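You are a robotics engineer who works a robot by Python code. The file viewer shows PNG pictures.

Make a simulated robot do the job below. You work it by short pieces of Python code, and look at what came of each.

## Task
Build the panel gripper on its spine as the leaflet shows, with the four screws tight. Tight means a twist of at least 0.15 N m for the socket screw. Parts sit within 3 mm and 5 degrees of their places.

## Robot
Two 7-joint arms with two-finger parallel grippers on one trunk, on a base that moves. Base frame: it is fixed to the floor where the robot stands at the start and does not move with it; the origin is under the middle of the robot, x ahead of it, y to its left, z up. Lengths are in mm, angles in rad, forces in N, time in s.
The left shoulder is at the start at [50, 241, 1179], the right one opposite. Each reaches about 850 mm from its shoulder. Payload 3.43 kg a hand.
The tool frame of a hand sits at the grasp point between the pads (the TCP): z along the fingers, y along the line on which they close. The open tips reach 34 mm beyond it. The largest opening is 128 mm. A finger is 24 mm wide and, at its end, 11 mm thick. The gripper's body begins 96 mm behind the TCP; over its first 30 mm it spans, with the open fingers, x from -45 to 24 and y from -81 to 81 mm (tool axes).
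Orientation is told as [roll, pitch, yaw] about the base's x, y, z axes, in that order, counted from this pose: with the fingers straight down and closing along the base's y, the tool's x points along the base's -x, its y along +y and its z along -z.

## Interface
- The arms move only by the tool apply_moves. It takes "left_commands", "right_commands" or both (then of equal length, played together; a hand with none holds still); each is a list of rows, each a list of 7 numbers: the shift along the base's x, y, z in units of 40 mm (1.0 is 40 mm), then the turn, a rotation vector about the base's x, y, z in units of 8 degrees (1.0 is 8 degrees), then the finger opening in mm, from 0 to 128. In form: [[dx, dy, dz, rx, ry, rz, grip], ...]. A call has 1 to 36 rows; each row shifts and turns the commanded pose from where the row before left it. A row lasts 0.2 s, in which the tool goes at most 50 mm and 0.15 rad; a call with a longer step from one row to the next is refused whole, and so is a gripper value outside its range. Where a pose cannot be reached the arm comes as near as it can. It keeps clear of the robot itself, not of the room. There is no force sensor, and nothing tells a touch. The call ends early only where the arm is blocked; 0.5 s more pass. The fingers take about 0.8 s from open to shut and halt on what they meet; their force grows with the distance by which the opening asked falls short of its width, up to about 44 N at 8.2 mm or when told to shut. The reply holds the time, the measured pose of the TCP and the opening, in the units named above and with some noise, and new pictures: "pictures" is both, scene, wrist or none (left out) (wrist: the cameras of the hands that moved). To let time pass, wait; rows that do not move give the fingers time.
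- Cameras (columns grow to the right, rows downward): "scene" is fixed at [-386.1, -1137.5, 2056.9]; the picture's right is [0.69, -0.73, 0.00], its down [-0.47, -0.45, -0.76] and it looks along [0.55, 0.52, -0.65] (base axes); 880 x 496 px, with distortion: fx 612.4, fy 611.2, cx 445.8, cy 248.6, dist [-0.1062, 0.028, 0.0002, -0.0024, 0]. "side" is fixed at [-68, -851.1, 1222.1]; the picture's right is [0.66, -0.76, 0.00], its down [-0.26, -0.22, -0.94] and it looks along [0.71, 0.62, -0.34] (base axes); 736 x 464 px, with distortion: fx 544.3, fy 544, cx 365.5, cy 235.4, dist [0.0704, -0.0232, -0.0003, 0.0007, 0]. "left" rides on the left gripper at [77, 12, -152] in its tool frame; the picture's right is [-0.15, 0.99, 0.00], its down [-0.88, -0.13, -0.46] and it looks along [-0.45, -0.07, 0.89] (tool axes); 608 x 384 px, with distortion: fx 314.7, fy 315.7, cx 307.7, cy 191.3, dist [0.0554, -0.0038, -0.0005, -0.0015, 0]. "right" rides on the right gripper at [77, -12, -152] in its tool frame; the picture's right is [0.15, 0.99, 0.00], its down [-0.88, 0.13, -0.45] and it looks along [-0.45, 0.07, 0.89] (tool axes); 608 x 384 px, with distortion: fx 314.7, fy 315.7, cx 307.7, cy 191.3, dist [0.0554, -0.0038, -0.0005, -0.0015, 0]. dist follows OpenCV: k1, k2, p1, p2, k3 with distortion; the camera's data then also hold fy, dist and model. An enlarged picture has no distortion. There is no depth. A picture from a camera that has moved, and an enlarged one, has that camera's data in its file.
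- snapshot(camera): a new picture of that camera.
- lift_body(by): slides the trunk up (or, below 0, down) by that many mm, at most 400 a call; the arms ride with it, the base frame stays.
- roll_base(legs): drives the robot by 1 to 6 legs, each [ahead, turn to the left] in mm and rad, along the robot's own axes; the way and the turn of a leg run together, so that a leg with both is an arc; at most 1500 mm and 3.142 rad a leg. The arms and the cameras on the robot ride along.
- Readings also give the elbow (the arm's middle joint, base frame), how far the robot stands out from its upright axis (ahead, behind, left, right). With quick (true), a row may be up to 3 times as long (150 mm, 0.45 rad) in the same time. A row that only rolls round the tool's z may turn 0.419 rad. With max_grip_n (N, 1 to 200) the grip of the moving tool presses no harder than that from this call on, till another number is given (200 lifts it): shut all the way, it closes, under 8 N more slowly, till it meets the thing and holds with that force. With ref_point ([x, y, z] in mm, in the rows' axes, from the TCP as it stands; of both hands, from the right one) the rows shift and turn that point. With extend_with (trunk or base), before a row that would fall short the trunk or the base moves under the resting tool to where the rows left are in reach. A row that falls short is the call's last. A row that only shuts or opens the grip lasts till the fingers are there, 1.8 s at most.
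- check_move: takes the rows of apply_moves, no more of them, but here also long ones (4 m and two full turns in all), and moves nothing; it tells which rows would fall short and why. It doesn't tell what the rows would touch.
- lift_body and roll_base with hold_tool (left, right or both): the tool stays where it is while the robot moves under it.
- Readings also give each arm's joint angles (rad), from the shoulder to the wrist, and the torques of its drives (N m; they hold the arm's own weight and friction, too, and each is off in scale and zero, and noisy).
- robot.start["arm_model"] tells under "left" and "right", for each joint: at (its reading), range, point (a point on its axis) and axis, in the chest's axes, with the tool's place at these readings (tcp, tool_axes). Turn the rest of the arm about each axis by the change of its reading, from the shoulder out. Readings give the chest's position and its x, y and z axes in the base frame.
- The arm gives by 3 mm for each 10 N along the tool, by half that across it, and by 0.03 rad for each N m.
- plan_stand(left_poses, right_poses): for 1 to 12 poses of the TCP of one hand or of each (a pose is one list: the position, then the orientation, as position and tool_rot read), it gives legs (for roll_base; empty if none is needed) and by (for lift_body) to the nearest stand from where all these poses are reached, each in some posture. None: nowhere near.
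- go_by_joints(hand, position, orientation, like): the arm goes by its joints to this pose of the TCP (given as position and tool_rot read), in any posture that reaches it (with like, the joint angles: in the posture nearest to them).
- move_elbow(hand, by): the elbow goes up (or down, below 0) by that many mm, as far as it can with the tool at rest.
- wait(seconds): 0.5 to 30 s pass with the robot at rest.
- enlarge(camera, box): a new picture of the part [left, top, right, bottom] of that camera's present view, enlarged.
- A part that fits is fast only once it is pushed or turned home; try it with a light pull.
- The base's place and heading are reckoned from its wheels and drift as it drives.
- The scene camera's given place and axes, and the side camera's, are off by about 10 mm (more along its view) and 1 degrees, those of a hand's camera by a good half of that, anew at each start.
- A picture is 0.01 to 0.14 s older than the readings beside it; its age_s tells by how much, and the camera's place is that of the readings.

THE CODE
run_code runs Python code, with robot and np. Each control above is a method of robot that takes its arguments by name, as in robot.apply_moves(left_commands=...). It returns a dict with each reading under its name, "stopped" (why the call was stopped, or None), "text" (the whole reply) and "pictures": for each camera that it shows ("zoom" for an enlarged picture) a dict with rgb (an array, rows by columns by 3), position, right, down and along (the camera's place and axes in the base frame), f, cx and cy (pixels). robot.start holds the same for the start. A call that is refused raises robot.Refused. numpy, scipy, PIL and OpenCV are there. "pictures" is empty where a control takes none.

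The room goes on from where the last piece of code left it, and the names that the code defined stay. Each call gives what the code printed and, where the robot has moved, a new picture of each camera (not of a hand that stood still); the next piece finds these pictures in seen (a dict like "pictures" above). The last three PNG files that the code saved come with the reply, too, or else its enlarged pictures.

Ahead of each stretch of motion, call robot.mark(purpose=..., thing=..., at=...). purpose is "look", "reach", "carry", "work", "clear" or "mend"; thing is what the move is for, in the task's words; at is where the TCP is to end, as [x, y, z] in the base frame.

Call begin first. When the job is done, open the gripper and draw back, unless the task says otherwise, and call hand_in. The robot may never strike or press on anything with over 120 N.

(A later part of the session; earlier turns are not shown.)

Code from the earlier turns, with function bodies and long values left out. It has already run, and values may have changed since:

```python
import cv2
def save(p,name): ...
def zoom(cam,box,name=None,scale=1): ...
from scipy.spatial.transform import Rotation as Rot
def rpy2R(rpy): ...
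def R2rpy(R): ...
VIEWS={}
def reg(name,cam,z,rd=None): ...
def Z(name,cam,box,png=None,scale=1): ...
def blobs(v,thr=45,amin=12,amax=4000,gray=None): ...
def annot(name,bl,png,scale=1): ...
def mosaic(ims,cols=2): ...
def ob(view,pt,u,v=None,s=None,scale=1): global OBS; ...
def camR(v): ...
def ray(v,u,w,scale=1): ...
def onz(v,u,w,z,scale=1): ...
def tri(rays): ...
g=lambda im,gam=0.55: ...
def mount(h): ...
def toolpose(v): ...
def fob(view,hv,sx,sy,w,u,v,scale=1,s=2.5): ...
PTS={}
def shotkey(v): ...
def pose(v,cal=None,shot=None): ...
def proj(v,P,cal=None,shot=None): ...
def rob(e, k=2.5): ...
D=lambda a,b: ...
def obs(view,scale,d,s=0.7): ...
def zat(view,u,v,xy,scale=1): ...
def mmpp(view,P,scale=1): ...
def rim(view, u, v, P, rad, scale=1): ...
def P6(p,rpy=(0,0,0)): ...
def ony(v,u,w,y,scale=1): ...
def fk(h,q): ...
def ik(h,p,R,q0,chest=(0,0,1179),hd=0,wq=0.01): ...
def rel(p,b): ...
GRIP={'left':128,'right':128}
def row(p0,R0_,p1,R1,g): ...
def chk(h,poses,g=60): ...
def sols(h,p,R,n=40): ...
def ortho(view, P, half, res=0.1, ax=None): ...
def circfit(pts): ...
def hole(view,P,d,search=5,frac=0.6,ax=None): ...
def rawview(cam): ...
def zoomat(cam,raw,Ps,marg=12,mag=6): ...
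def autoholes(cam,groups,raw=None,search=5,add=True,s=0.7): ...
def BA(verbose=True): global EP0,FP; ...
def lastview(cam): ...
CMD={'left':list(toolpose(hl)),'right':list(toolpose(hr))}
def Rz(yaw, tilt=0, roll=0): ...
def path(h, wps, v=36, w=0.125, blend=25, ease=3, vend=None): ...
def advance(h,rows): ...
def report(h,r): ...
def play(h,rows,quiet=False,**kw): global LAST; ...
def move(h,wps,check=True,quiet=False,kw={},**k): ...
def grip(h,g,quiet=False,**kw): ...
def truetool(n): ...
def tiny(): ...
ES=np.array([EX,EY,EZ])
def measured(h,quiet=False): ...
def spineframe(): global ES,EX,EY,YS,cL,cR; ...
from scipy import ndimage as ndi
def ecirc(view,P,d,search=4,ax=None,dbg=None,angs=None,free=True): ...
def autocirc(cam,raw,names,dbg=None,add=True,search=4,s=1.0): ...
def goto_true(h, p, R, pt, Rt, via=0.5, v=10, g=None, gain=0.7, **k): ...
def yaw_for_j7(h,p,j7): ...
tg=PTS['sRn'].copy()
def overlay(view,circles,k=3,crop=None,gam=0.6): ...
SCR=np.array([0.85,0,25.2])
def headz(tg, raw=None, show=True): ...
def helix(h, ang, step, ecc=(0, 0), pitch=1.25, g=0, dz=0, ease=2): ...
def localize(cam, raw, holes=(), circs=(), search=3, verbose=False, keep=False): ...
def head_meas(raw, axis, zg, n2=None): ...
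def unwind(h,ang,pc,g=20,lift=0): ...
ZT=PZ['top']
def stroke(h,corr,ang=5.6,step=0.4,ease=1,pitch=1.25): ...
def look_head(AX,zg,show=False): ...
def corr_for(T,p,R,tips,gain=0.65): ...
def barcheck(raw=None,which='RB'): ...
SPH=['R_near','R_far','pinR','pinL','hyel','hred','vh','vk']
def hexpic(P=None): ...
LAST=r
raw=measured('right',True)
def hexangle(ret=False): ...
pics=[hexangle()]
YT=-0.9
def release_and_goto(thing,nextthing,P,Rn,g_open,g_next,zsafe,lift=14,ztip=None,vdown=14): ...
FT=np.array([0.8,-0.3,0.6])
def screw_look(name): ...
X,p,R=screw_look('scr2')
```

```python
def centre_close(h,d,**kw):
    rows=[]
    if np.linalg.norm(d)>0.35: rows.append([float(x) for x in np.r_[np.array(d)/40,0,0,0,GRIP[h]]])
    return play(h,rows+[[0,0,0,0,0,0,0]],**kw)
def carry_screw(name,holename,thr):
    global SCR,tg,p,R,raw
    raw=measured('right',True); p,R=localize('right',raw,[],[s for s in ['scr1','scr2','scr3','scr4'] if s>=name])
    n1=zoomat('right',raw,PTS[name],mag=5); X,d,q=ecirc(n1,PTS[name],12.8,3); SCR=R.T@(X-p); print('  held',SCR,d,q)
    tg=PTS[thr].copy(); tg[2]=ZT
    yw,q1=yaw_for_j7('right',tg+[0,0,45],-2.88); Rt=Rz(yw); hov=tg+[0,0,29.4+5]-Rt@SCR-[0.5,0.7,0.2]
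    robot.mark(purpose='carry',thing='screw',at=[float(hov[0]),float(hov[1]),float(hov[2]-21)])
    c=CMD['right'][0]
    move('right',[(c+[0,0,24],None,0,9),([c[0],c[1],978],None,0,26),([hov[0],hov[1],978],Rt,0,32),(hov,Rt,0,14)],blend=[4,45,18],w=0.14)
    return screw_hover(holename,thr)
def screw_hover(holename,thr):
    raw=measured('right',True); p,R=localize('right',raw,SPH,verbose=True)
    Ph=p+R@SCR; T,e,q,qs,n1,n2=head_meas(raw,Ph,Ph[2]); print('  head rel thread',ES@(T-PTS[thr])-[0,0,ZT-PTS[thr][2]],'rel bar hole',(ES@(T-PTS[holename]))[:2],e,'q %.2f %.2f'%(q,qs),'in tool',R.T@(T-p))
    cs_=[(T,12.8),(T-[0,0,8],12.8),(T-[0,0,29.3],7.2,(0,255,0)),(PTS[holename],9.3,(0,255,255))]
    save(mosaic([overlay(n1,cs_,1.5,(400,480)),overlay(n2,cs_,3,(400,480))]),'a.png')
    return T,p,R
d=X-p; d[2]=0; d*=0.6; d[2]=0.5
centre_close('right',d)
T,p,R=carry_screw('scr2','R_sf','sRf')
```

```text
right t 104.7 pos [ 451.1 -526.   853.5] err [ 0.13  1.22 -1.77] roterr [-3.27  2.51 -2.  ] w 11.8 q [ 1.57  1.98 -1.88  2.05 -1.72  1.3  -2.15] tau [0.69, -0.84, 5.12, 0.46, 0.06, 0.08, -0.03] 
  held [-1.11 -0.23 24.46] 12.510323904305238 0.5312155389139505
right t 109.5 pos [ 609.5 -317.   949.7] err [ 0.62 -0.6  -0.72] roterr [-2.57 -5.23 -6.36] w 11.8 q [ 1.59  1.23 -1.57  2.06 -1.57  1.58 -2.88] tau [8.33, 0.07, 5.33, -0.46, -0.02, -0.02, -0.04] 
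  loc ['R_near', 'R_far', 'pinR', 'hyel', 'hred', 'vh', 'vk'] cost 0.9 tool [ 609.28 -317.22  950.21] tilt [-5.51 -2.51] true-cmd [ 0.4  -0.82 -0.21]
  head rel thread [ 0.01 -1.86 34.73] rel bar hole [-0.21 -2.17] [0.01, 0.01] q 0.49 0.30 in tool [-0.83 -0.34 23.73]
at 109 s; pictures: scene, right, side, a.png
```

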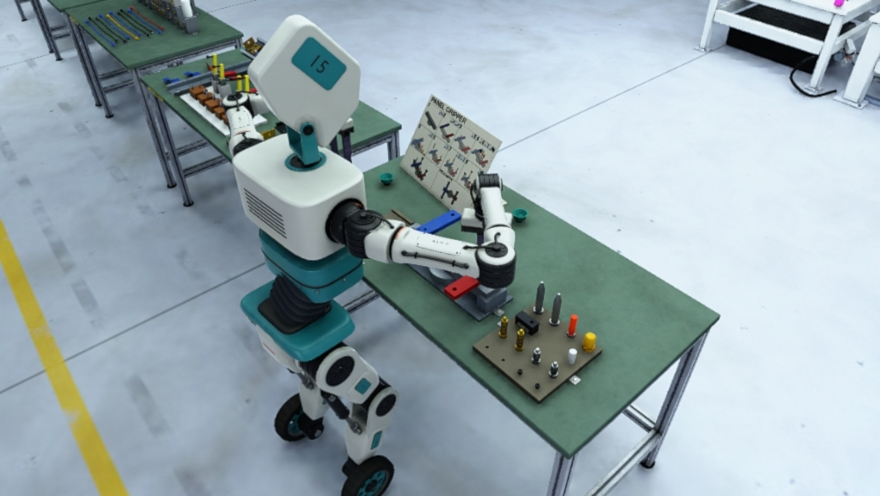

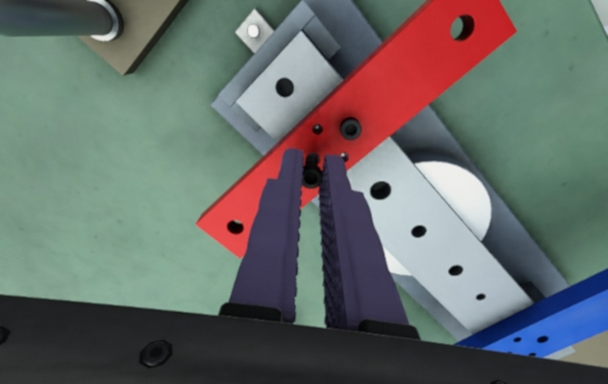

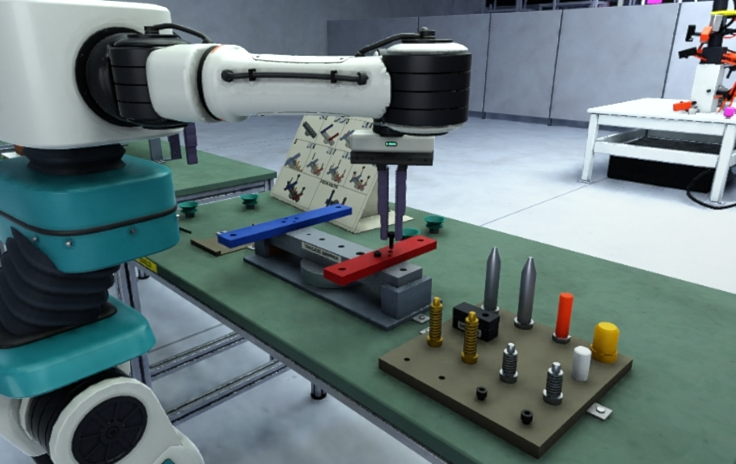

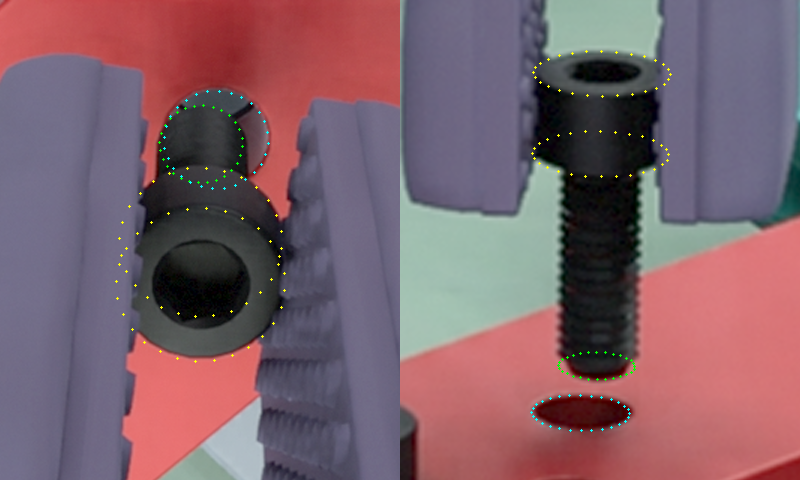

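```python
def insert_screw(T,p,R,holename,thr):
    global SCR
    SCR=R.T@(T-p); aim=(PTS[thr]+PTS[holename])/2; d=aim-T; d[2]=0; n=np.linalg.norm(d); d*=max(0,n-0.35)/max(n,1e-6) if n>0.7 else 0.5
    c,Rc=CMD['right']; rv=Rot.from_matrix(Rz(R2rpy(R)[2])@R.T).as_rotvec(); R1=Rot.from_rotvec(0.4*rv).as_matrix()@Rc
    dz=(ZT+13.6-T[2])-2.5
    move('right',[(c+d+[0,0,-2],R1,0,2.5),(c+d+[0,0,dz],R1,0,4)],blend=1,ease=1)
    raw=measured('right',True); p,R=localize('right',raw,SPH,verbose=True); Ph=p+R@SCR; print('  head rel thread',ES@(Ph-PTS[thr])-[0,0,ZT-PTS[thr][2]])
    return Ph,p,R
def j7(): return LAST['right_joint angles'][6]
Ph,p,R=insert_screw(T,p,R,'R_sf','sRf')
if Ph[2]-ZT<14.6:
    robot.mark(purpose='work',thing='screw',at=[float(x) for x in CMD['right'][0]+[0,0,-2]])
    play('right',helix('right',2.9-j7(),0.33,SCR[:2]*[1,0]))
    tipsh=max(13.6-1.1-8-0.3,2.4); pc=np.r_[(PTS['sRf'][:2]+[0.2,0.1]),ZT+tipsh+34]-[0.6,-0.4,-0.4]
    unwind('right',5.8,pc,g=17.5,lift=2)
    T,p,R=look_head(PTS['sRf'],ZT+12.6)
```

```text
right t 111.3 pos [ 610.5 -314.9  927.6] err [ 1.39 -0.15  0.81] roterr [-0.77 -2.87 -0.36] w 11.8 q [ 1.54  1.22 -1.59  2.05 -1.6   1.53 -2.88] tau [6.1, -0.45, 3.46, 0.4, 0.35, -0.44, -0.07] 
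  loc ['R_near', 'R_far', 'pinR', 'hyel', 'hred', 'vh'] cost 3.7 tool [ 609.69 -315.52  929.26] tilt [ 0.38 -0.92] true-cmd [ 0.58 -0.77  2.46]
  head rel thread [ 0.15 -0.03 13.77]
right t 115.7 pos [ 609.  -315.4  928. ] err [-0.41 -0.37  2.36] roterr [-2.2  -1.56 -2.54] w 11.7 q [ 1.51  1.22 -1.55  2.05 -1.61  1.54  2.9 ] tau [5.63, -0.63, 3.39, 0.19, 0.42, -0.4, 0.01] 
right t 119.8 pos [ 609.9 -315.4  928.1] err [-0.13 -0.61 -2.26] roterr [ 3.12 -1.46 -1.36] w 17.4 q [ 1.54  1.22 -1.58  2.05 -1.59  1.54 -2.9 ] tau [8.52, -0.33, 5.3, -0.32, -0.04, 0.07, -0.03] 
  loc ['R_near', 'R_far', 'pinR', 'hyel', 'hred', 'vh'] cost 16.7 tool [ 610.24 -315.48  929.36] tilt [ 4.77 -0.66] true-cmd [ 0.21 -0.69 -1.  ]
  head [ 610.37 -315.54  904.41] h 12.65 [0.01, 0.01] q 0.87 0.47 in tool [-0.05 -0.25 24.94] tips 3.60
at 120 s; pictures: scene, right, side, a.png
```

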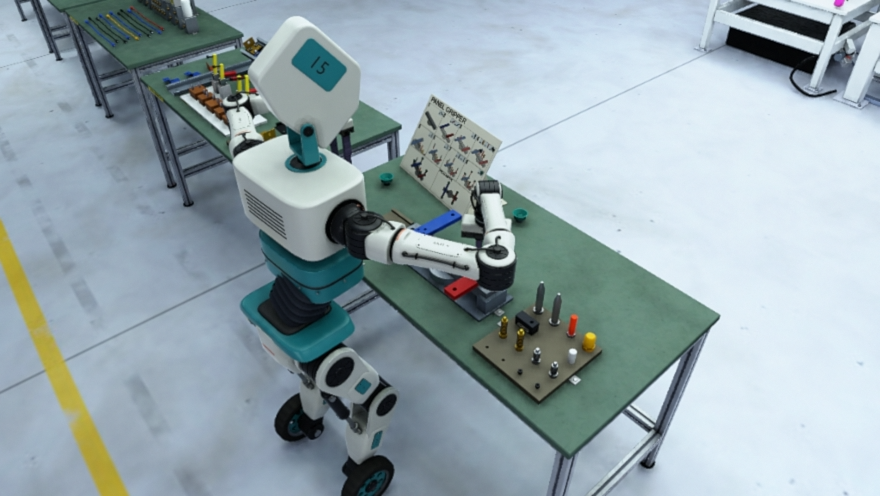

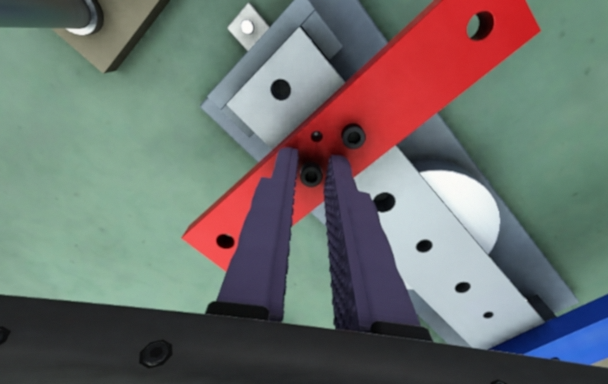

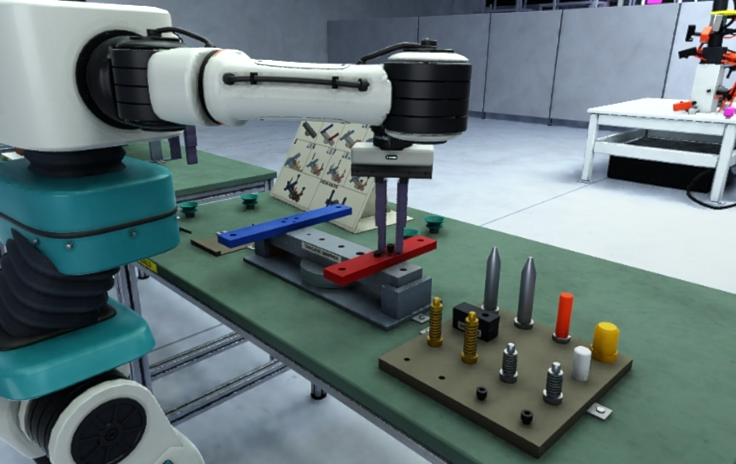

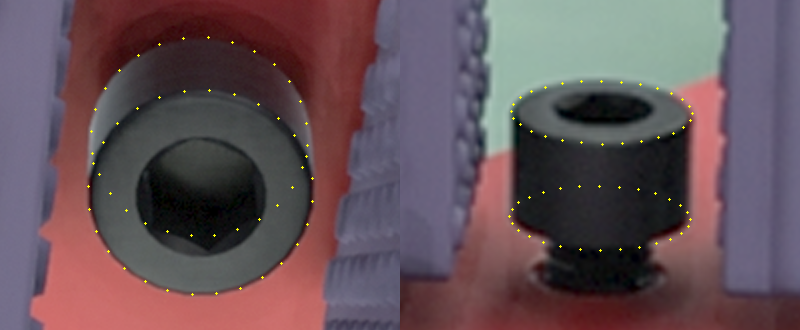

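```python
def run_down(T,p,R,thr,seat=7.95):
    while True:
        h0=T[2]-ZT; hb=h0-8; tips=max(hb-0.3,2.5)
        r=stroke('right',corr_for(T,p,R,tips,0.5),ang=2.9-j7())
        left=(h0-seat)/1.25*2*np.pi-5.8; print('  left rad %.2f'%left)
        if left<1.6 or r['right_joint torques'][6]>0.15: return left,T
        c=CMD['right'][0]
        unwind('right',5.8,c+[0,0,max(0,2.5-(tips-1.15))],g=17.5)
        T,p,R=look_head(T,T[2]-1.15)
        if h0-(T[2]-ZT)<0.6: print('NO ADVANCE'); return None,T
left,T=run_down(T,p,R,'sRf')
```

```text
right t 123.9 pos [ 610.  -315.4  927.8] err [-0.09 -0.58 -2.01] roterr [ 0.37 -5.22 -1.55] w 11.6 q [ 1.54  1.22 -1.58  2.05 -1.6   1.54  2.91] tau [8.28, -0.38, 5.58, -0.48, 0.01, 0.24, 0.03] 
  left rad 17.85
right t 128.0 pos [ 610.  -316.1  928.2] err [-0.09 -1.28 -1.61] roterr [ 2.55  2.97 -1.36] w 17.6 q [ 1.55  1.22 -1.6   2.05 -1.59  1.53 -2.9 ] tau [8.15, -0.72, 5.42, -0.07, -0.07, 0.03, -0.01] 
  loc ['R_near', 'R_far', 'pinR', 'hyel', 'hred', 'vh'] cost 1.3 tool [ 610.49 -316.16  928.83] tilt [5.9  2.11] true-cmd [ 0.4  -1.34 -0.98]
  head [ 610.33 -315.63  903.3 ] h 11.54 [0.08, 0.08] q 0.87 0.47 in tool [-0.21  0.38 25.53] tips 3.07
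right t 132.3 pos [ 610.7 -314.6  927.4] err [ 0.61  0.22 -1.26] roterr [-4.51 -3.7  -6.54] w 11.7 q [ 1.55  1.22 -1.59  2.06 -1.6   1.54  2.92] tau [8.22, -1.56, 5.18, 0.6, 0.87, -0.25, -0.05] 
  left rad 12.24
right t 136.6 pos [ 610.7 -314.4  927.3] err [ 0.61  0.42 -1.77] roterr [1.45 1.02 1.64] w 18.0 q [ 1.56  1.22 -1.61  2.05 -1.59  1.53 -2.9 ] tau [9.08, -0.46, 5.63, 0.13, 0.12, 0.13, -0.02] 
  loc ['R_near', 'R_far', 'pinR', 'hyel', 'hred', 'vh'] cost 4.8 tool [ 610.32 -315.3   927.23] tilt [4.82 2.63] true-cmd [ 0.23 -0.48 -1.84]
  head [ 610.34 -315.61  902.16] h 10.40 [0.04, 0.04] q 0.88 0.46 in tool [ 0.09 -0.39 25.06] tips 1.47
right t 141.3 pos [ 610.2 -314.2  925. ] err [ 0.1   0.77 -3.74] roterr [ 0.44 -2.99 -4.54] w 11.8 q [ 1.51  1.22 -1.56  2.05 -1.61  1.54  2.91] tau [11.43, 1.21, 7.31, -1.13, -0.45, 0.29, -0.11] 
  left rad 6.53
right t 146.2 pos [ 610.  -316.6  928.5] err [-0.1  -1.63 -1.39] roterr [ 2.01  0.19 -8.36] w 17.7 q [ 1.54  1.22 -1.59  2.05 -1.6   1.53 -2.89] tau [8.49, -0.45, 5.14, -0.27, -0.02, -0.01, 0.01] 
  loc ['R_near', 'R_far', 'pinR', 'hyel', 'hred', 'vh'] cost 2.0 tool [ 610.04 -315.67  928.96] tilt [4.3  0.83] true-cmd [-0.06 -0.7  -0.93]
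  head [ 610.36 -315.55  900.84] h 9.08 [0.03, 0.03] q 0.88 0.49 in tool [-0.35 -0.2  28.12] tips 3.20
right t 150.6 pos [ 609.9 -315.7  926.7] err [-0.36 -0.79 -1.48] roterr [-3.14 -3.33 -2.54] w 11.1 q [ 1.53  1.22 -1.57  2.06 -1.6   1.54  2.9 ] tau [8.16, 0.56, 5.18, -0.07, 0.12, 0.25, 0.13] 
  left rad -0.10
at 151 s; pictures: scene, right, side, a.png
```

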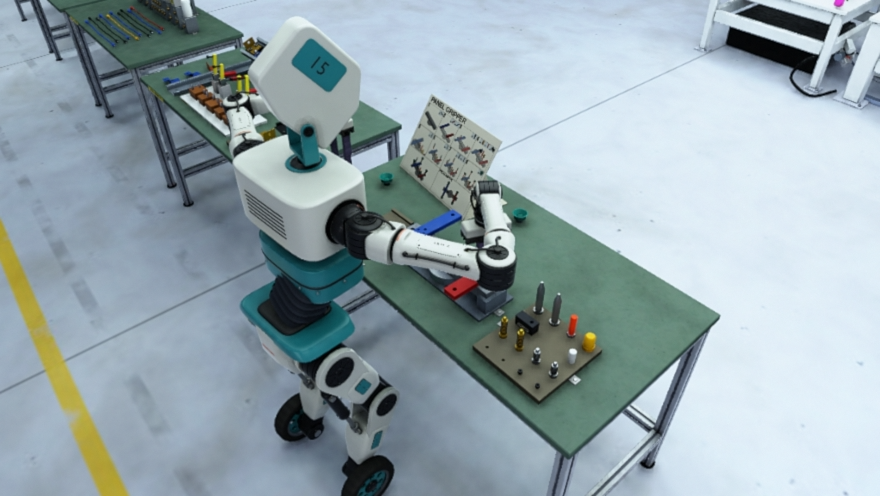

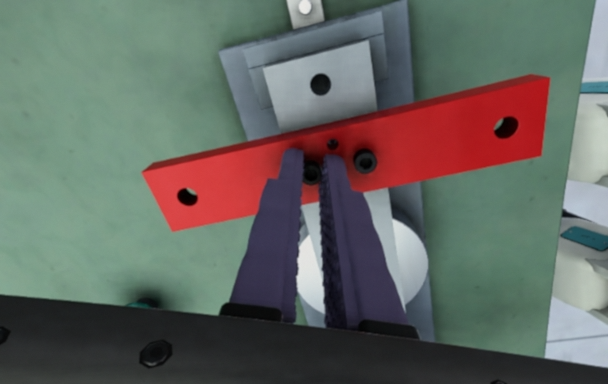

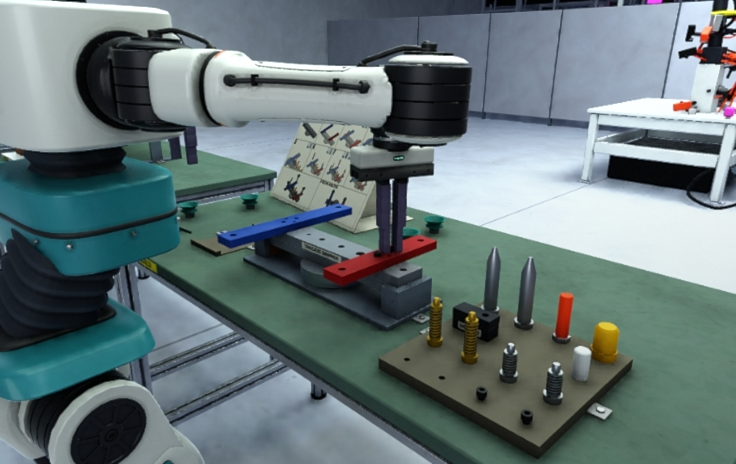

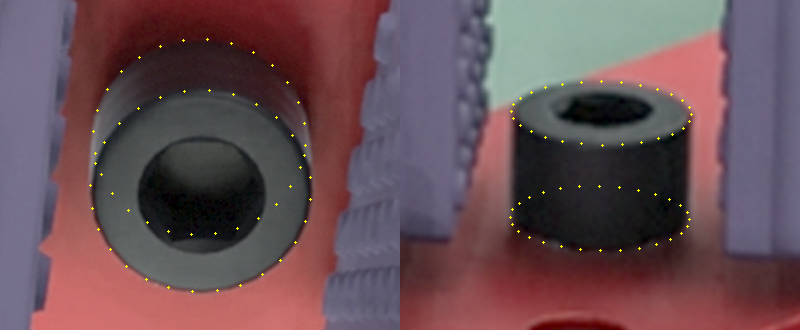

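```python
def tighten(left,back=2.2,need=0.25):
    c=CMD['right'][0]
    unwind('right',back,c+[0,0,0.0],g=17.5)
    raw=measured('right',True); p,R=localize('right',raw,SPH,verbose=True); print('  tips %.2f'%(p[2]-34-ZT),'head in tool',R.T@(np.r_[T[:2],ZT+8]-p))
    pics=[hexangle()]
    r=stroke('right',corr_for(T,p,R,1.8,0.5),ang=max(0,left)+0.6,step=0.2,ease=0,pitch=0.5); pics.append(hexangle()); taus=[r['right_joint torques'][6]]
    while max(taus)<need and j7()<2.8:
        r=play('right',helix('right',0.12,0.06,pitch=0,ease=0),True); taus.append(r['right_joint torques'][6]); print('   ',j7(),taus[-1],r['right_width'])
    pics.append(hexangle()); save(mosaic(pics,3),'a.png'); return max(taus)
print(tighten(left))
```

```text
right t 153.1 pos [ 610.3 -313.7  925.8] err [ 0.04  1.21 -2.38] roterr [-1.17 -3.02 -2.36] w 17.7 q [ 1.51  1.21 -1.57  2.05 -1.61  1.54  0.7 ] tau [8.64, -0.06, 5.46, -0.08, 0.01, 0.06, 0.01] 
  loc ['R_far', 'hyel', 'hred', 'vh'] cost 4.0 tool [ 610.52 -315.17  926.75] tilt [-1.13  1.05] true-cmd [ 0.27 -0.25 -1.42]
  tips 0.99 head in tool [-0.24  0.39 26.99]
right t 154.8 pos [ 610.5 -315.2  927.3] err [ 0.32 -0.09 -1.48] roterr [-1.77 -0.69 -5.54] w 12.1 q [ 1.55  1.22 -1.6   2.05 -1.59  1.53  1.3 ] tau [8.54, -0.51, 5.91, -0.5, 0.12, -0.03, 0.19] 
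    1.414 0.06 12.0
    1.529 0.08 11.5
    1.656 0.11 11.7
    1.777 0.14 11.3
    1.892 0.2 11.4
    2.014 0.2 11.4
    2.136 0.31 12.0
0.31
at 160 s; pictures: scene, right, side, a.png
```

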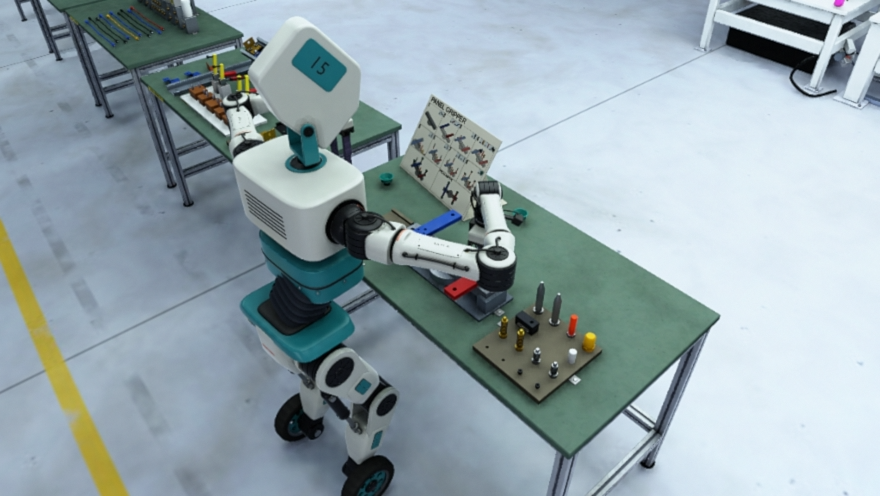

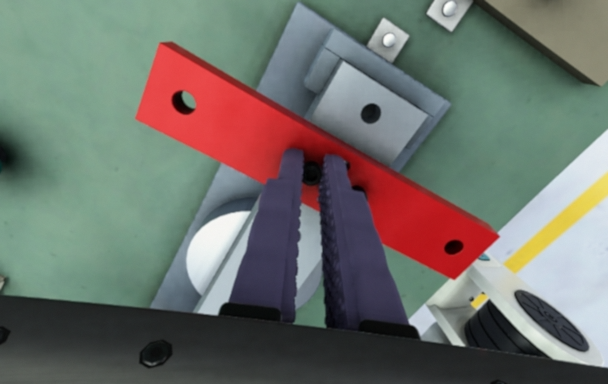

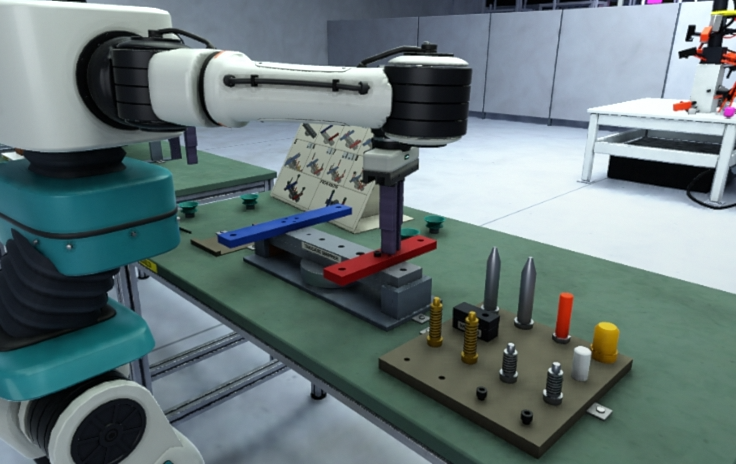

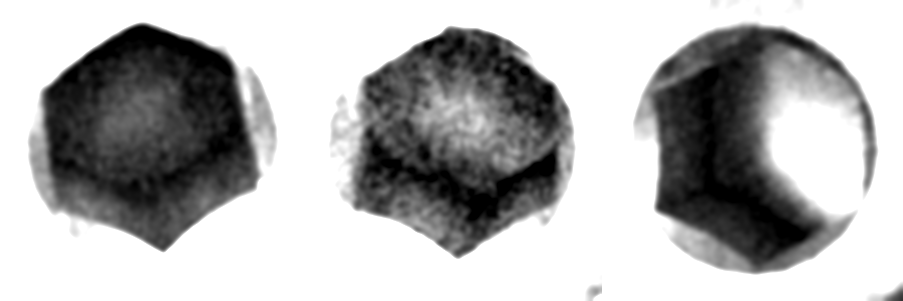

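```python
print(R2rpy(CMD['right'][1]))
FT=np.array([0.0,0.0,0.0])
YT=-1.75
release_and_goto('screw','screw',PTS['scr3']+[0,0,26.2]-FT,Rz(YT),17.5,24,968)
X,p,R=screw_look('scr3')
```

```text
[ 0.   -0.    1.84]
right t 167.5 pos [ 443.8 -587.6  854.9] err [-2.09 -0.42 -0.98] roterr [ 4.92 -0.91 -6.  ] w 23.5 q [ 1.54  1.98 -1.83  1.85 -1.64  1.29 -1.51] tau [0.13, -0.11, 5.37, 0.43, -0.03, -0.04, 0.03] 
  loc ['scr3', 'scr4'] cost 3.4 tool [ 445.54 -587.63  854.67] tilt [-1.62  5.78] true-cmd [-0.36 -0.45 -1.21]
  screw [ 0.01 -0.06  0.  ] 12.709306162989915 0.75 in tool [ 0.31  0.33 25.  ]
at 167 s; pictures: scene, right, side, a.png
```

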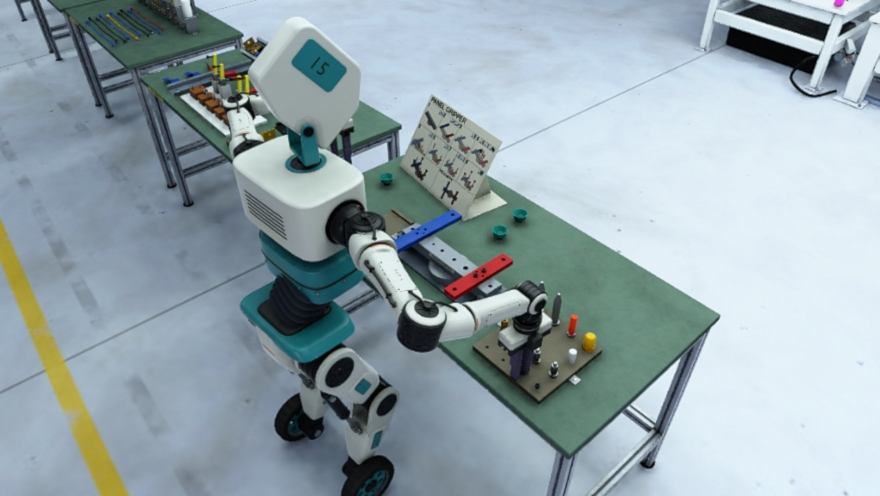

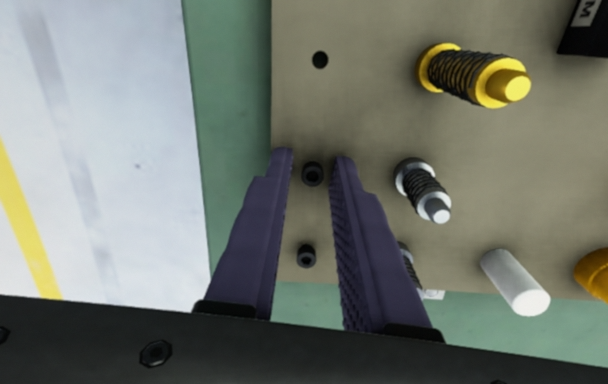

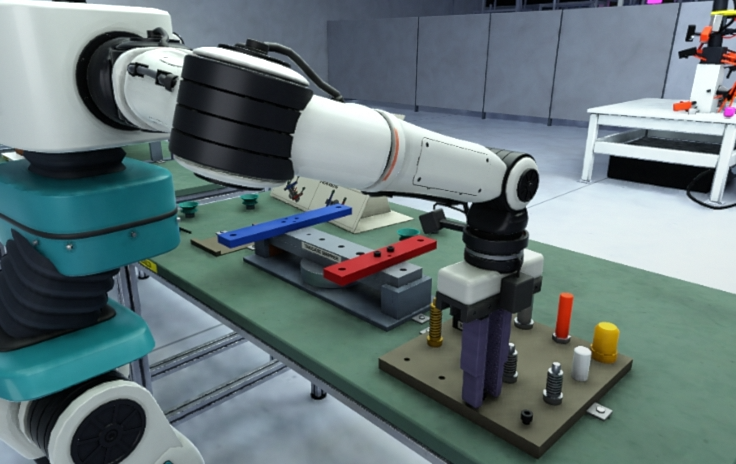

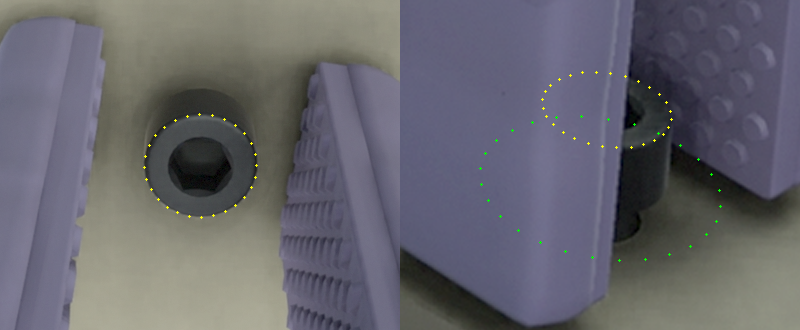

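```python
SPH=['R_near','R_far','B_near','B_far','pinR','pinL','hyel','hred','vh','vk']
tg=PTS['sLn'].copy(); print(yaw_for_j7('right',tg+[0,0,60],-2.88))
assert yaw_for_j7('right',tg+[0,0,60],-2.88)[0]-YT<3.1
centre_close('right',np.zeros(3))
T,p,R=carry_screw('scr3','B_sn','sLn')
barcheck(None,'B')
```

```text
(np.float64(1.2370962618716927), array([ 1.56,  0.43, -1.58,  1.93, -1.59,  1.56, -0.44]))
right t 168.2 pos [ 443.9 -587.5  854.8] err [-1.99 -0.32 -1.08] roterr [ 4.92 -0.91 -6.  ] w 12.0 q [ 1.54  1.98 -1.83  1.85 -1.64  1.29 -1.51] tau [0.64, 0.52, 5.38, 0.05, 0.08, 0.05, -0.03] 
  held [ 0.01 -0.31 24.75] 12.632826337590195 0.6220854308418219
right t 175.3 pos [599.8 -54.6 949.5] err [ 0.14 -0.56 -1.21] roterr [ 1.23 -2.55 -6.12] w 12.0 q [ 1.58  0.43 -1.55  1.94 -1.55  1.59 -2.87] tau [11.68, -0.55, 5.44, -0.55, -0.01, 0.04, -0.08] 
  loc ['B_near', 'B_far', 'vk'] cost 7.9 tool [599.15 -54.63 949.85] tilt [-3.57 -0.9 ] true-cmd [-0.51 -0.59 -0.86]
  head rel thread [ 0.63 -3.21 34.04] rel bar hole [ 0.95 -3.62] [2.04, 2.04] q 0.56 0.11 in tool [ 1.42 -2.16 24.05]
  bar B near side [0.03 0.63]
  bar B far side [0.29 0.65]
at 175 s; pictures: scene, right, side, a.png
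```

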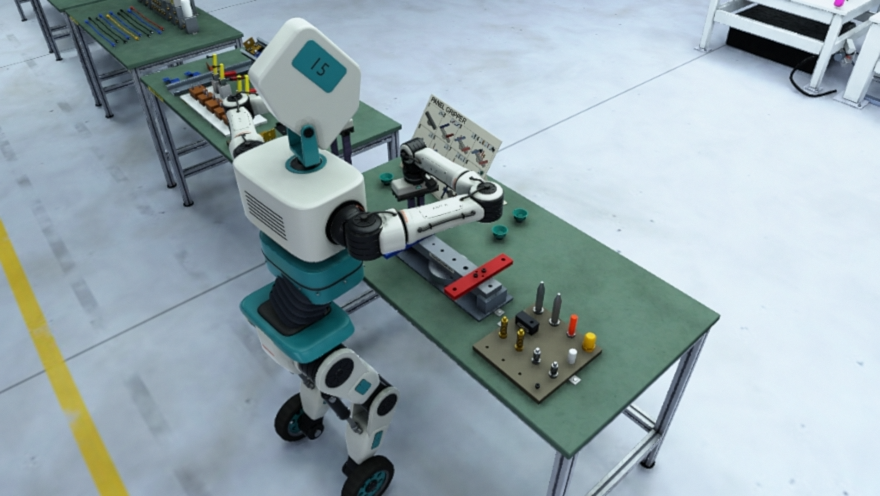

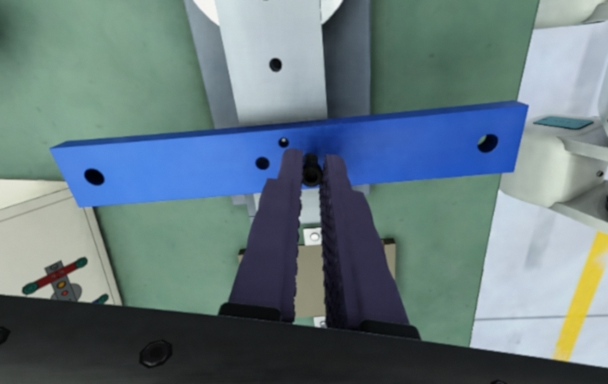

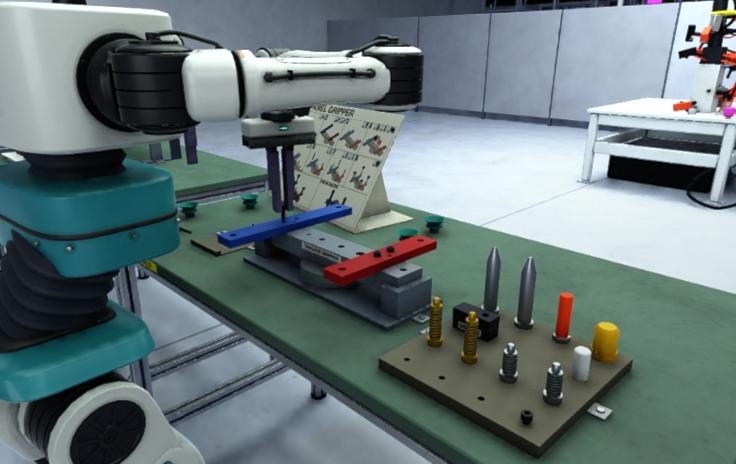

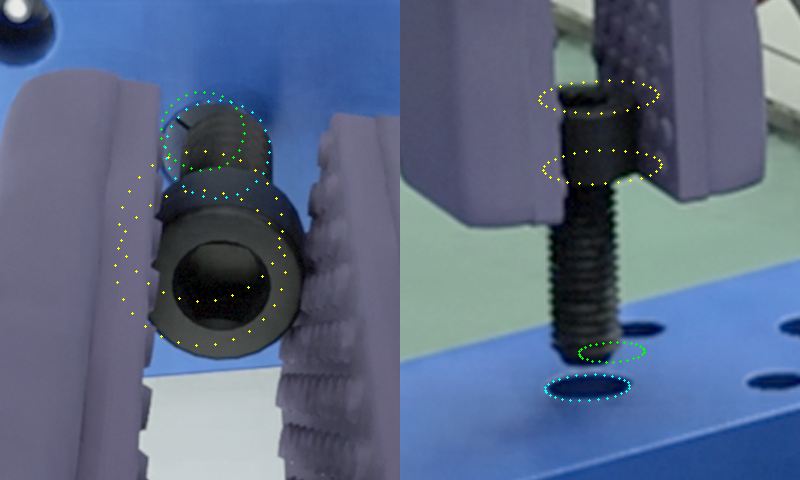

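```python
def head_meas(raw,axis,zg,n2=None):
    P=np.array([axis[0],axis[1],zg]); n1=zoomat('right',raw,P,mag=5); X,d,q=ecirc(n1,P,12.8,2.5)
    n2=zoomat('side','raw0side',P,mag=6); Xs,ds,qs=ecirc(n2,P,12.8,2.5,free=False)
    T,e=tri([ray(n1,*proj(n1,X)),ray(n2,*proj(n2,Xs))])
    if e[0]>0.35 or qs<0.22: print('  (side fit void; d=%.2f)'%d); T=X
    return T,e,q,qs,n1,n2
T,p,R=screw_hover('B_sn','sLn')
def start_screw(T,p,R,holename,thr):
    Ph,p,R=insert_screw(T,p,R,holename,thr)
    if Ph[2]-ZT>14.7: print('NOT DOWN'); return None
    robot.mark(purpose='work',thing='screw',at=[float(x) for x in CMD['right'][0]+[0,0,-2]])
    c=CMD['right'][0].copy(); off=p-c; off[2]=0
    play('right',helix('right',2.9-j7(),0.33,SCR[:2]*[1,0]))
    pc=np.r_[(PTS[thr][:2]+PTS[holename][:2])/2,ZT+4.3+34]-0.6*off-[0,0,-0.8]
    unwind('right',5.8,pc,g=17.5,lift=2)
    return look_head(PTS[thr],ZT+12.6)
o=start_screw(T,p,R,'B_sn','sLn')
if o: T,p,R=o
```

```text
loc ['B_near', 'B_far', 'vk'] cost 7.9 tool [599.16 -54.63 949.85] tilt [-3.56 -0.89] true-cmd [-0.5  -0.59 -0.86]
  (side fit void; d=12.67)
  head rel thread [-0.83 -1.39 33.34] rel bar hole [-0.5 -1.8] [0.06, 0.06] q 0.58 0.15 in tool [ 0.04 -0.29 24.75]
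right t 177.0 pos [599.1 -52.5 929.3] err [-1.2   0.32  0.83] roterr [-1.47 -5.24 -7.11] w 12.0 q [ 1.55  0.43 -1.58  1.93 -1.6   1.56 -2.87] tau [10.11, -0.13, 4.2, -0.55, -0.05, -0.31, -0.09] 
  loc ['B_near', 'B_far', 'vk'] cost 10.5 tool [600.35 -52.84 929.84] tilt [-6.61 -0.19] true-cmd [ 0.05 -0.02  1.36]
  head rel thread [ 0.27  0.45 13.33]
right t 181.4 pos [599.  -52.7 926.1] err [-1.28  0.12 -1.23] roterr [ 2.7  -6.03 -8.31] w 11.9 q [ 1.43  0.43 -1.47  1.93 -1.68  1.66  2.89] tau [8.36, 0.02, 2.8, 0.72, 0.26, 0.06, 0.03] 
right t 185.6 pos [599.4 -53.8 929. ] err [-0.88 -0.58 -1.86] roterr [-8.32 -4.14 -4.09] w 17.9 q [ 1.52  0.43 -1.57  1.93 -1.62  1.57 -2.9 ] tau [12.65, -0.59, 5.54, 0.39, -0.03, 0.14, 0.01] 
  loc ['B_near', 'B_far', 'vk'] cost 12.9 tool [600.46 -53.9  929.55] tilt [-5.24  6.  ] true-cmd [ 0.18 -0.69 -1.31]
  (side fit void; d=12.85)
  head [600.65 -53.3  904.36] h 12.60 [1.26, 1.26] q 0.78 0.14 in tool [-0.78  0.13 25.18] tips 3.79
at 186 s; pictures: scene, right, side, a.png
```

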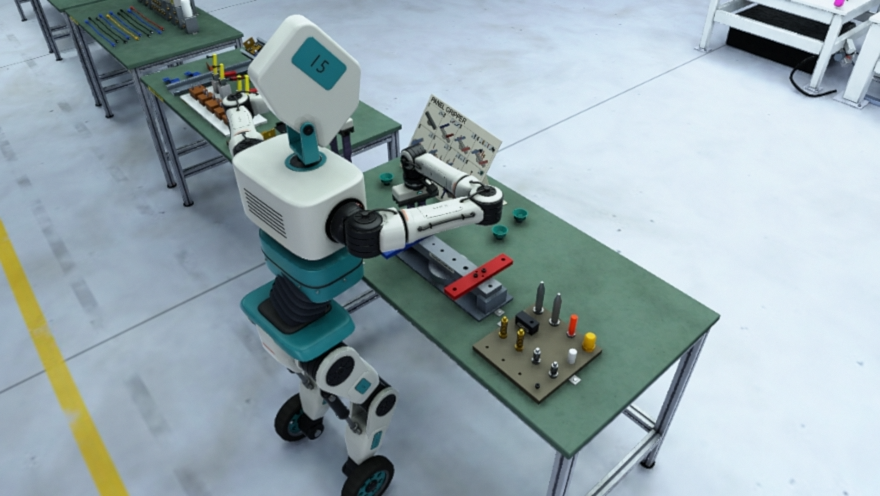

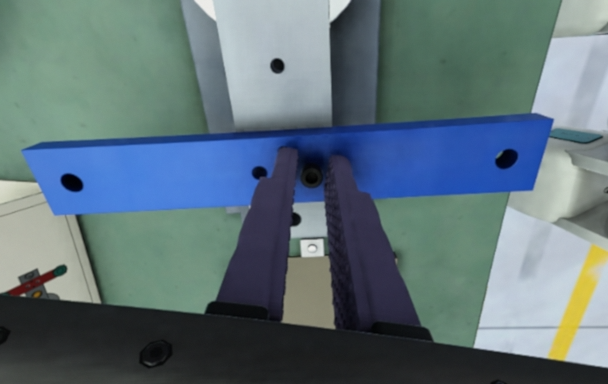

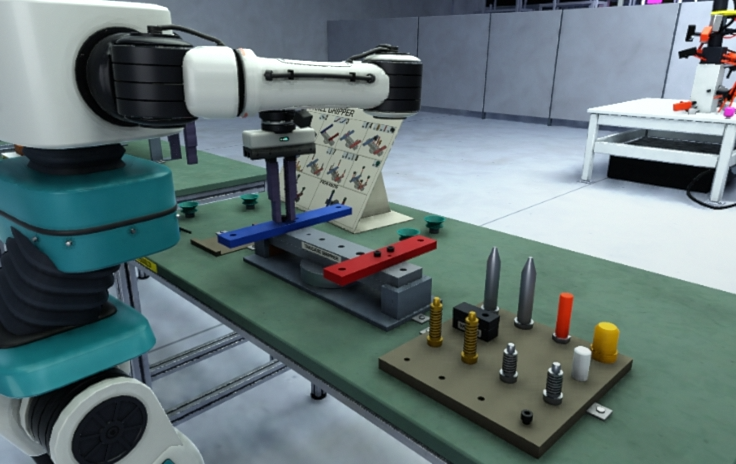

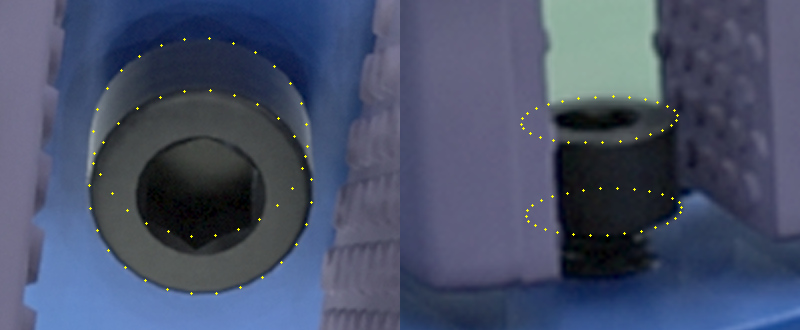

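```python
def height_on_axis(view,xy,zg,d=12.8,rng=2.0):
    im=np.sqrt(VIEWS[view]['rgb'].astype(np.float32)+4); im=cv2.GaussianBlur(im,(0,0),0.7)
    gy=cv2.Sobel(im,cv2.CV_32F,0,1,ksize=3); G=np.sqrt((gy**2).sum(2))
    C,_=pose(VIEWS[view]); a0=np.arctan2(xy[1]-C[1],xy[0]-C[0]); th=np.r_[a0+np.linspace(-0.9,0.9,25),a0+np.pi+np.linspace(-0.9,0.9,25)]
    zs=np.arange(zg-rng,zg+rng,0.04); sc=[]
    for z in zs:
        uv=proj(view,np.c_[xy[0]+d/2*np.cos(th),xy[1]+d/2*np.sin(th),0*th+z]); sc.append(np.minimum(ndi.map_coordinates(G,[uv[:,1],uv[:,0]],order=1),8).mean())
    sc=ndi.gaussian_filter1d(np.array(sc),2); return zs[sc.argmax()],sc.max()/np.median(sc)
def head_meas(raw,axis,zg,n2=None):
    P=np.array([axis[0],axis[1],zg]); n1=zoomat('right',raw,P,mag=5); X,d,q=ecirc(n1,P,12.8,2.5)
    n2=zoomat('side','raw0side',P,mag=6); C,dr=ray(n1,*proj(n1,X)); T=X
    for it in range(3):
        z,qs=height_on_axis(n2,T[:2],zg,rng=1.6); T=C+dr*(z-C[2])/dr[2]
    return T,[round(d,2)],q,qs,n1,n2
T,p,R=look_head(PTS['sLn'],ZT+12.6)
left,T=run_down(T,p,R,'sLn')
```

```text
loc ['B_near', 'B_far', 'vk'] cost 13.0 tool [600.46 -53.9  929.53] tilt [-5.27  6.  ] true-cmd [ 0.18 -0.68 -1.33]
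  head [600.66 -53.21 904.16] h 12.40 [np.float64(12.85)] q 0.76 1.55 in tool [-0.87  0.15 25.37] tips 3.77
right t 189.9 pos [600.2 -53.4 926.2] err [-0.18 -0.52 -3.77] roterr [ -3.06  -8.06 -11.29] w 11.4 q [ 1.43  0.42 -1.46  1.94 -1.68  1.67  2.9 ] tau [10.71, -1.11, 4.96, 1.28, 0.89, 0.45, 0.02] 
  left rad 16.57
right t 193.9 pos [600.8 -53.4 928. ] err [ 0.42 -0.52 -1.97] roterr [-2.39  1.36 -7.11] w 17.7 q [ 1.53  0.43 -1.58  1.93 -1.61  1.56 -2.9 ] tau [11.78, -0.61, 5.6, -0.33, 0.06, 0.09, -0.06] 
  loc ['B_near', 'B_far', 'vk'] cost 23.8 tool [600.47 -53.25 927.85] tilt [0.28 3.63] true-cmd [ 0.1  -0.38 -2.12]
  head [600.8  -53.22 902.89] h 11.13 [np.float64(12.85)] q 0.74 1.57 in tool [-0.22 -0.31 24.96] tips 2.09
right t 198.1 pos [601.  -53.4 927.8] err [ 0.46 -0.54 -1.61] roterr [ -2.29  -0.81 -10.3 ] w 11.9 q [ 1.43  0.42 -1.47  1.93 -1.68  1.66  2.9 ] tau [11.83, -0.81, 5.89, 0.44, 0.0, 0.14, -0.02] 
  left rad 10.18
right t 202.3 pos [599.2 -52.5 928.4] err [-1.34  0.36 -1.83] roterr [-2.69  0.41 -7.11] w 18.1 q [ 1.55  0.42 -1.59  1.93 -1.59  1.56 -2.9 ] tau [11.67, 0.25, 5.78, -0.13, 0.02, -0.01, 0.03] 
  loc ['B_near', 'B_far', 'vk'] cost 11.7 tool [600.42 -52.95 928.38] tilt [-2.03  2.41] true-cmd [-0.12 -0.09 -1.85]
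  head [600.71 -53.22 901.86] h 10.10 [np.float64(12.85)] q 0.78 1.66 in tool [ 0.1  -0.31 26.52] tips 2.62
right t 206.4 pos [600.9 -53.2 927.7] err [ 0.36 -0.34 -1.37] roterr [ -3.28  -0.99 -11.3 ] w 11.6 q [ 1.42  0.42 -1.47  1.93 -1.68  1.66  2.9 ] tau [11.6, -0.32, 5.38, 0.41, -0.08, -0.07, -0.02] 
  left rad 5.01
right t 210.7 pos [599.4 -52.9 927.3] err [-1.14 -0.04 -2.92] roterr [-3.31 -1.5  -8.11] w 17.6 q [ 1.51  0.43 -1.57  1.93 -1.62  1.57 -2.9 ] tau [12.35, -0.79, 5.56, -0.24, 0.07, 0.15, -0.08] 
  loc ['B_near', 'B_far', 'vk'] cost 9.3 tool [600.25 -53.05 927.65] tilt [-2.51  2.31] true-cmd [-0.29 -0.19 -2.57]
  head [600.71 -53.16 900.55] h 8.79 [np.float64(12.85)] q 0.77 1.68 in tool [-0.1 -0.4 27.1] tips 1.89
right t 215.2 pos [599.5 -53.2 926.9] err [-1.27 -0.28 -2.66] roterr [ -5.72  -4.45 -13.29] w 11.6 q [ 1.43  0.42 -1.47  1.93 -1.68  1.66  2.9 ] tau [11.59, 0.01, 5.55, 0.59, 0.17, 0.02, 0.12] 
  left rad -1.58
at 215 s; pictures: scene, right, side, a.png
```

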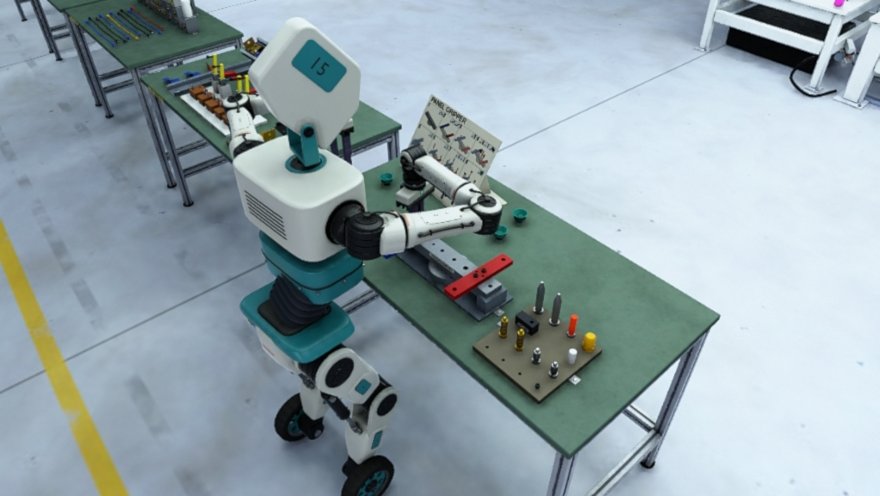

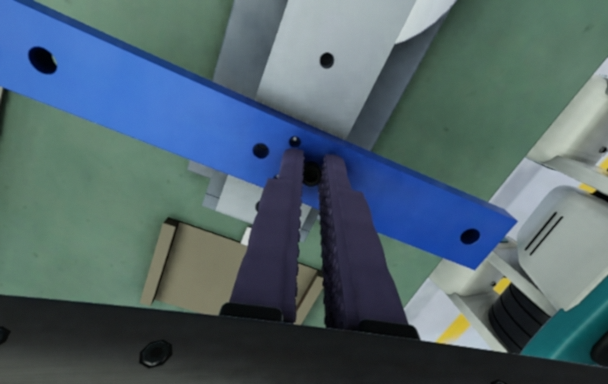

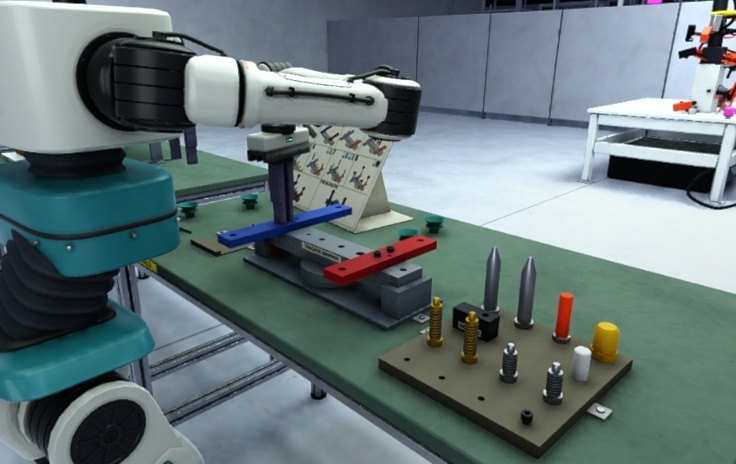

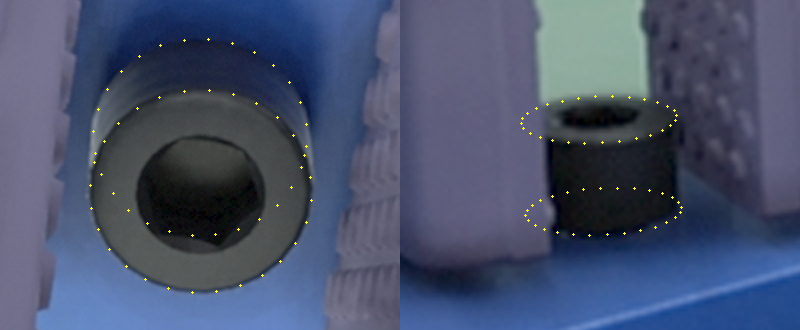

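```python
print(tighten(left,back=1.9)); barcheck(None,'B')
```

```text
right t 217.4 pos [599.3 -53.3 927. ] err [-1.47 -0.38 -2.56] roterr [-0.45 -5.05 -8.12] w 17.3 q [ 1.47  0.43 -1.52  1.93 -1.65  1.61  1.  ] tau [12.49, -0.26, 5.24, 0.17, 0.02, 0.03, -0.04] 
  loc ['B_near', 'pinL', 'hyel', 'hred', 'vh', 'vk'] cost 13.4 tool [600.11 -54.17 926.5 ] tilt [2.03 4.3 ] true-cmd [-0.66 -1.26 -3.06]
  tips 0.74 head in tool [ 0.89 -0.66 26.74]
right t 219.0 pos [600.9 -52.1 927.8] err [-0.17  0.31 -2.56] roterr [  0.25   2.52 -10.3 ] w 12.1 q [ 1.46  0.42 -1.5   1.92 -1.66  1.63  1.6 ] tau [12.05, -0.53, 5.92, 0.11, 0.09, 0.04, 0.11] 
    1.71 0.09 11.8
    1.829 0.12 11.6
    1.953 0.19 11.3
    2.072 0.16 11.3
    2.185 0.28 11.4
0.28
  bar B near side [0.12 0.77]
  bar B far side [0.4  0.59]
at 223 s; pictures: scene, right, side, a.png
```

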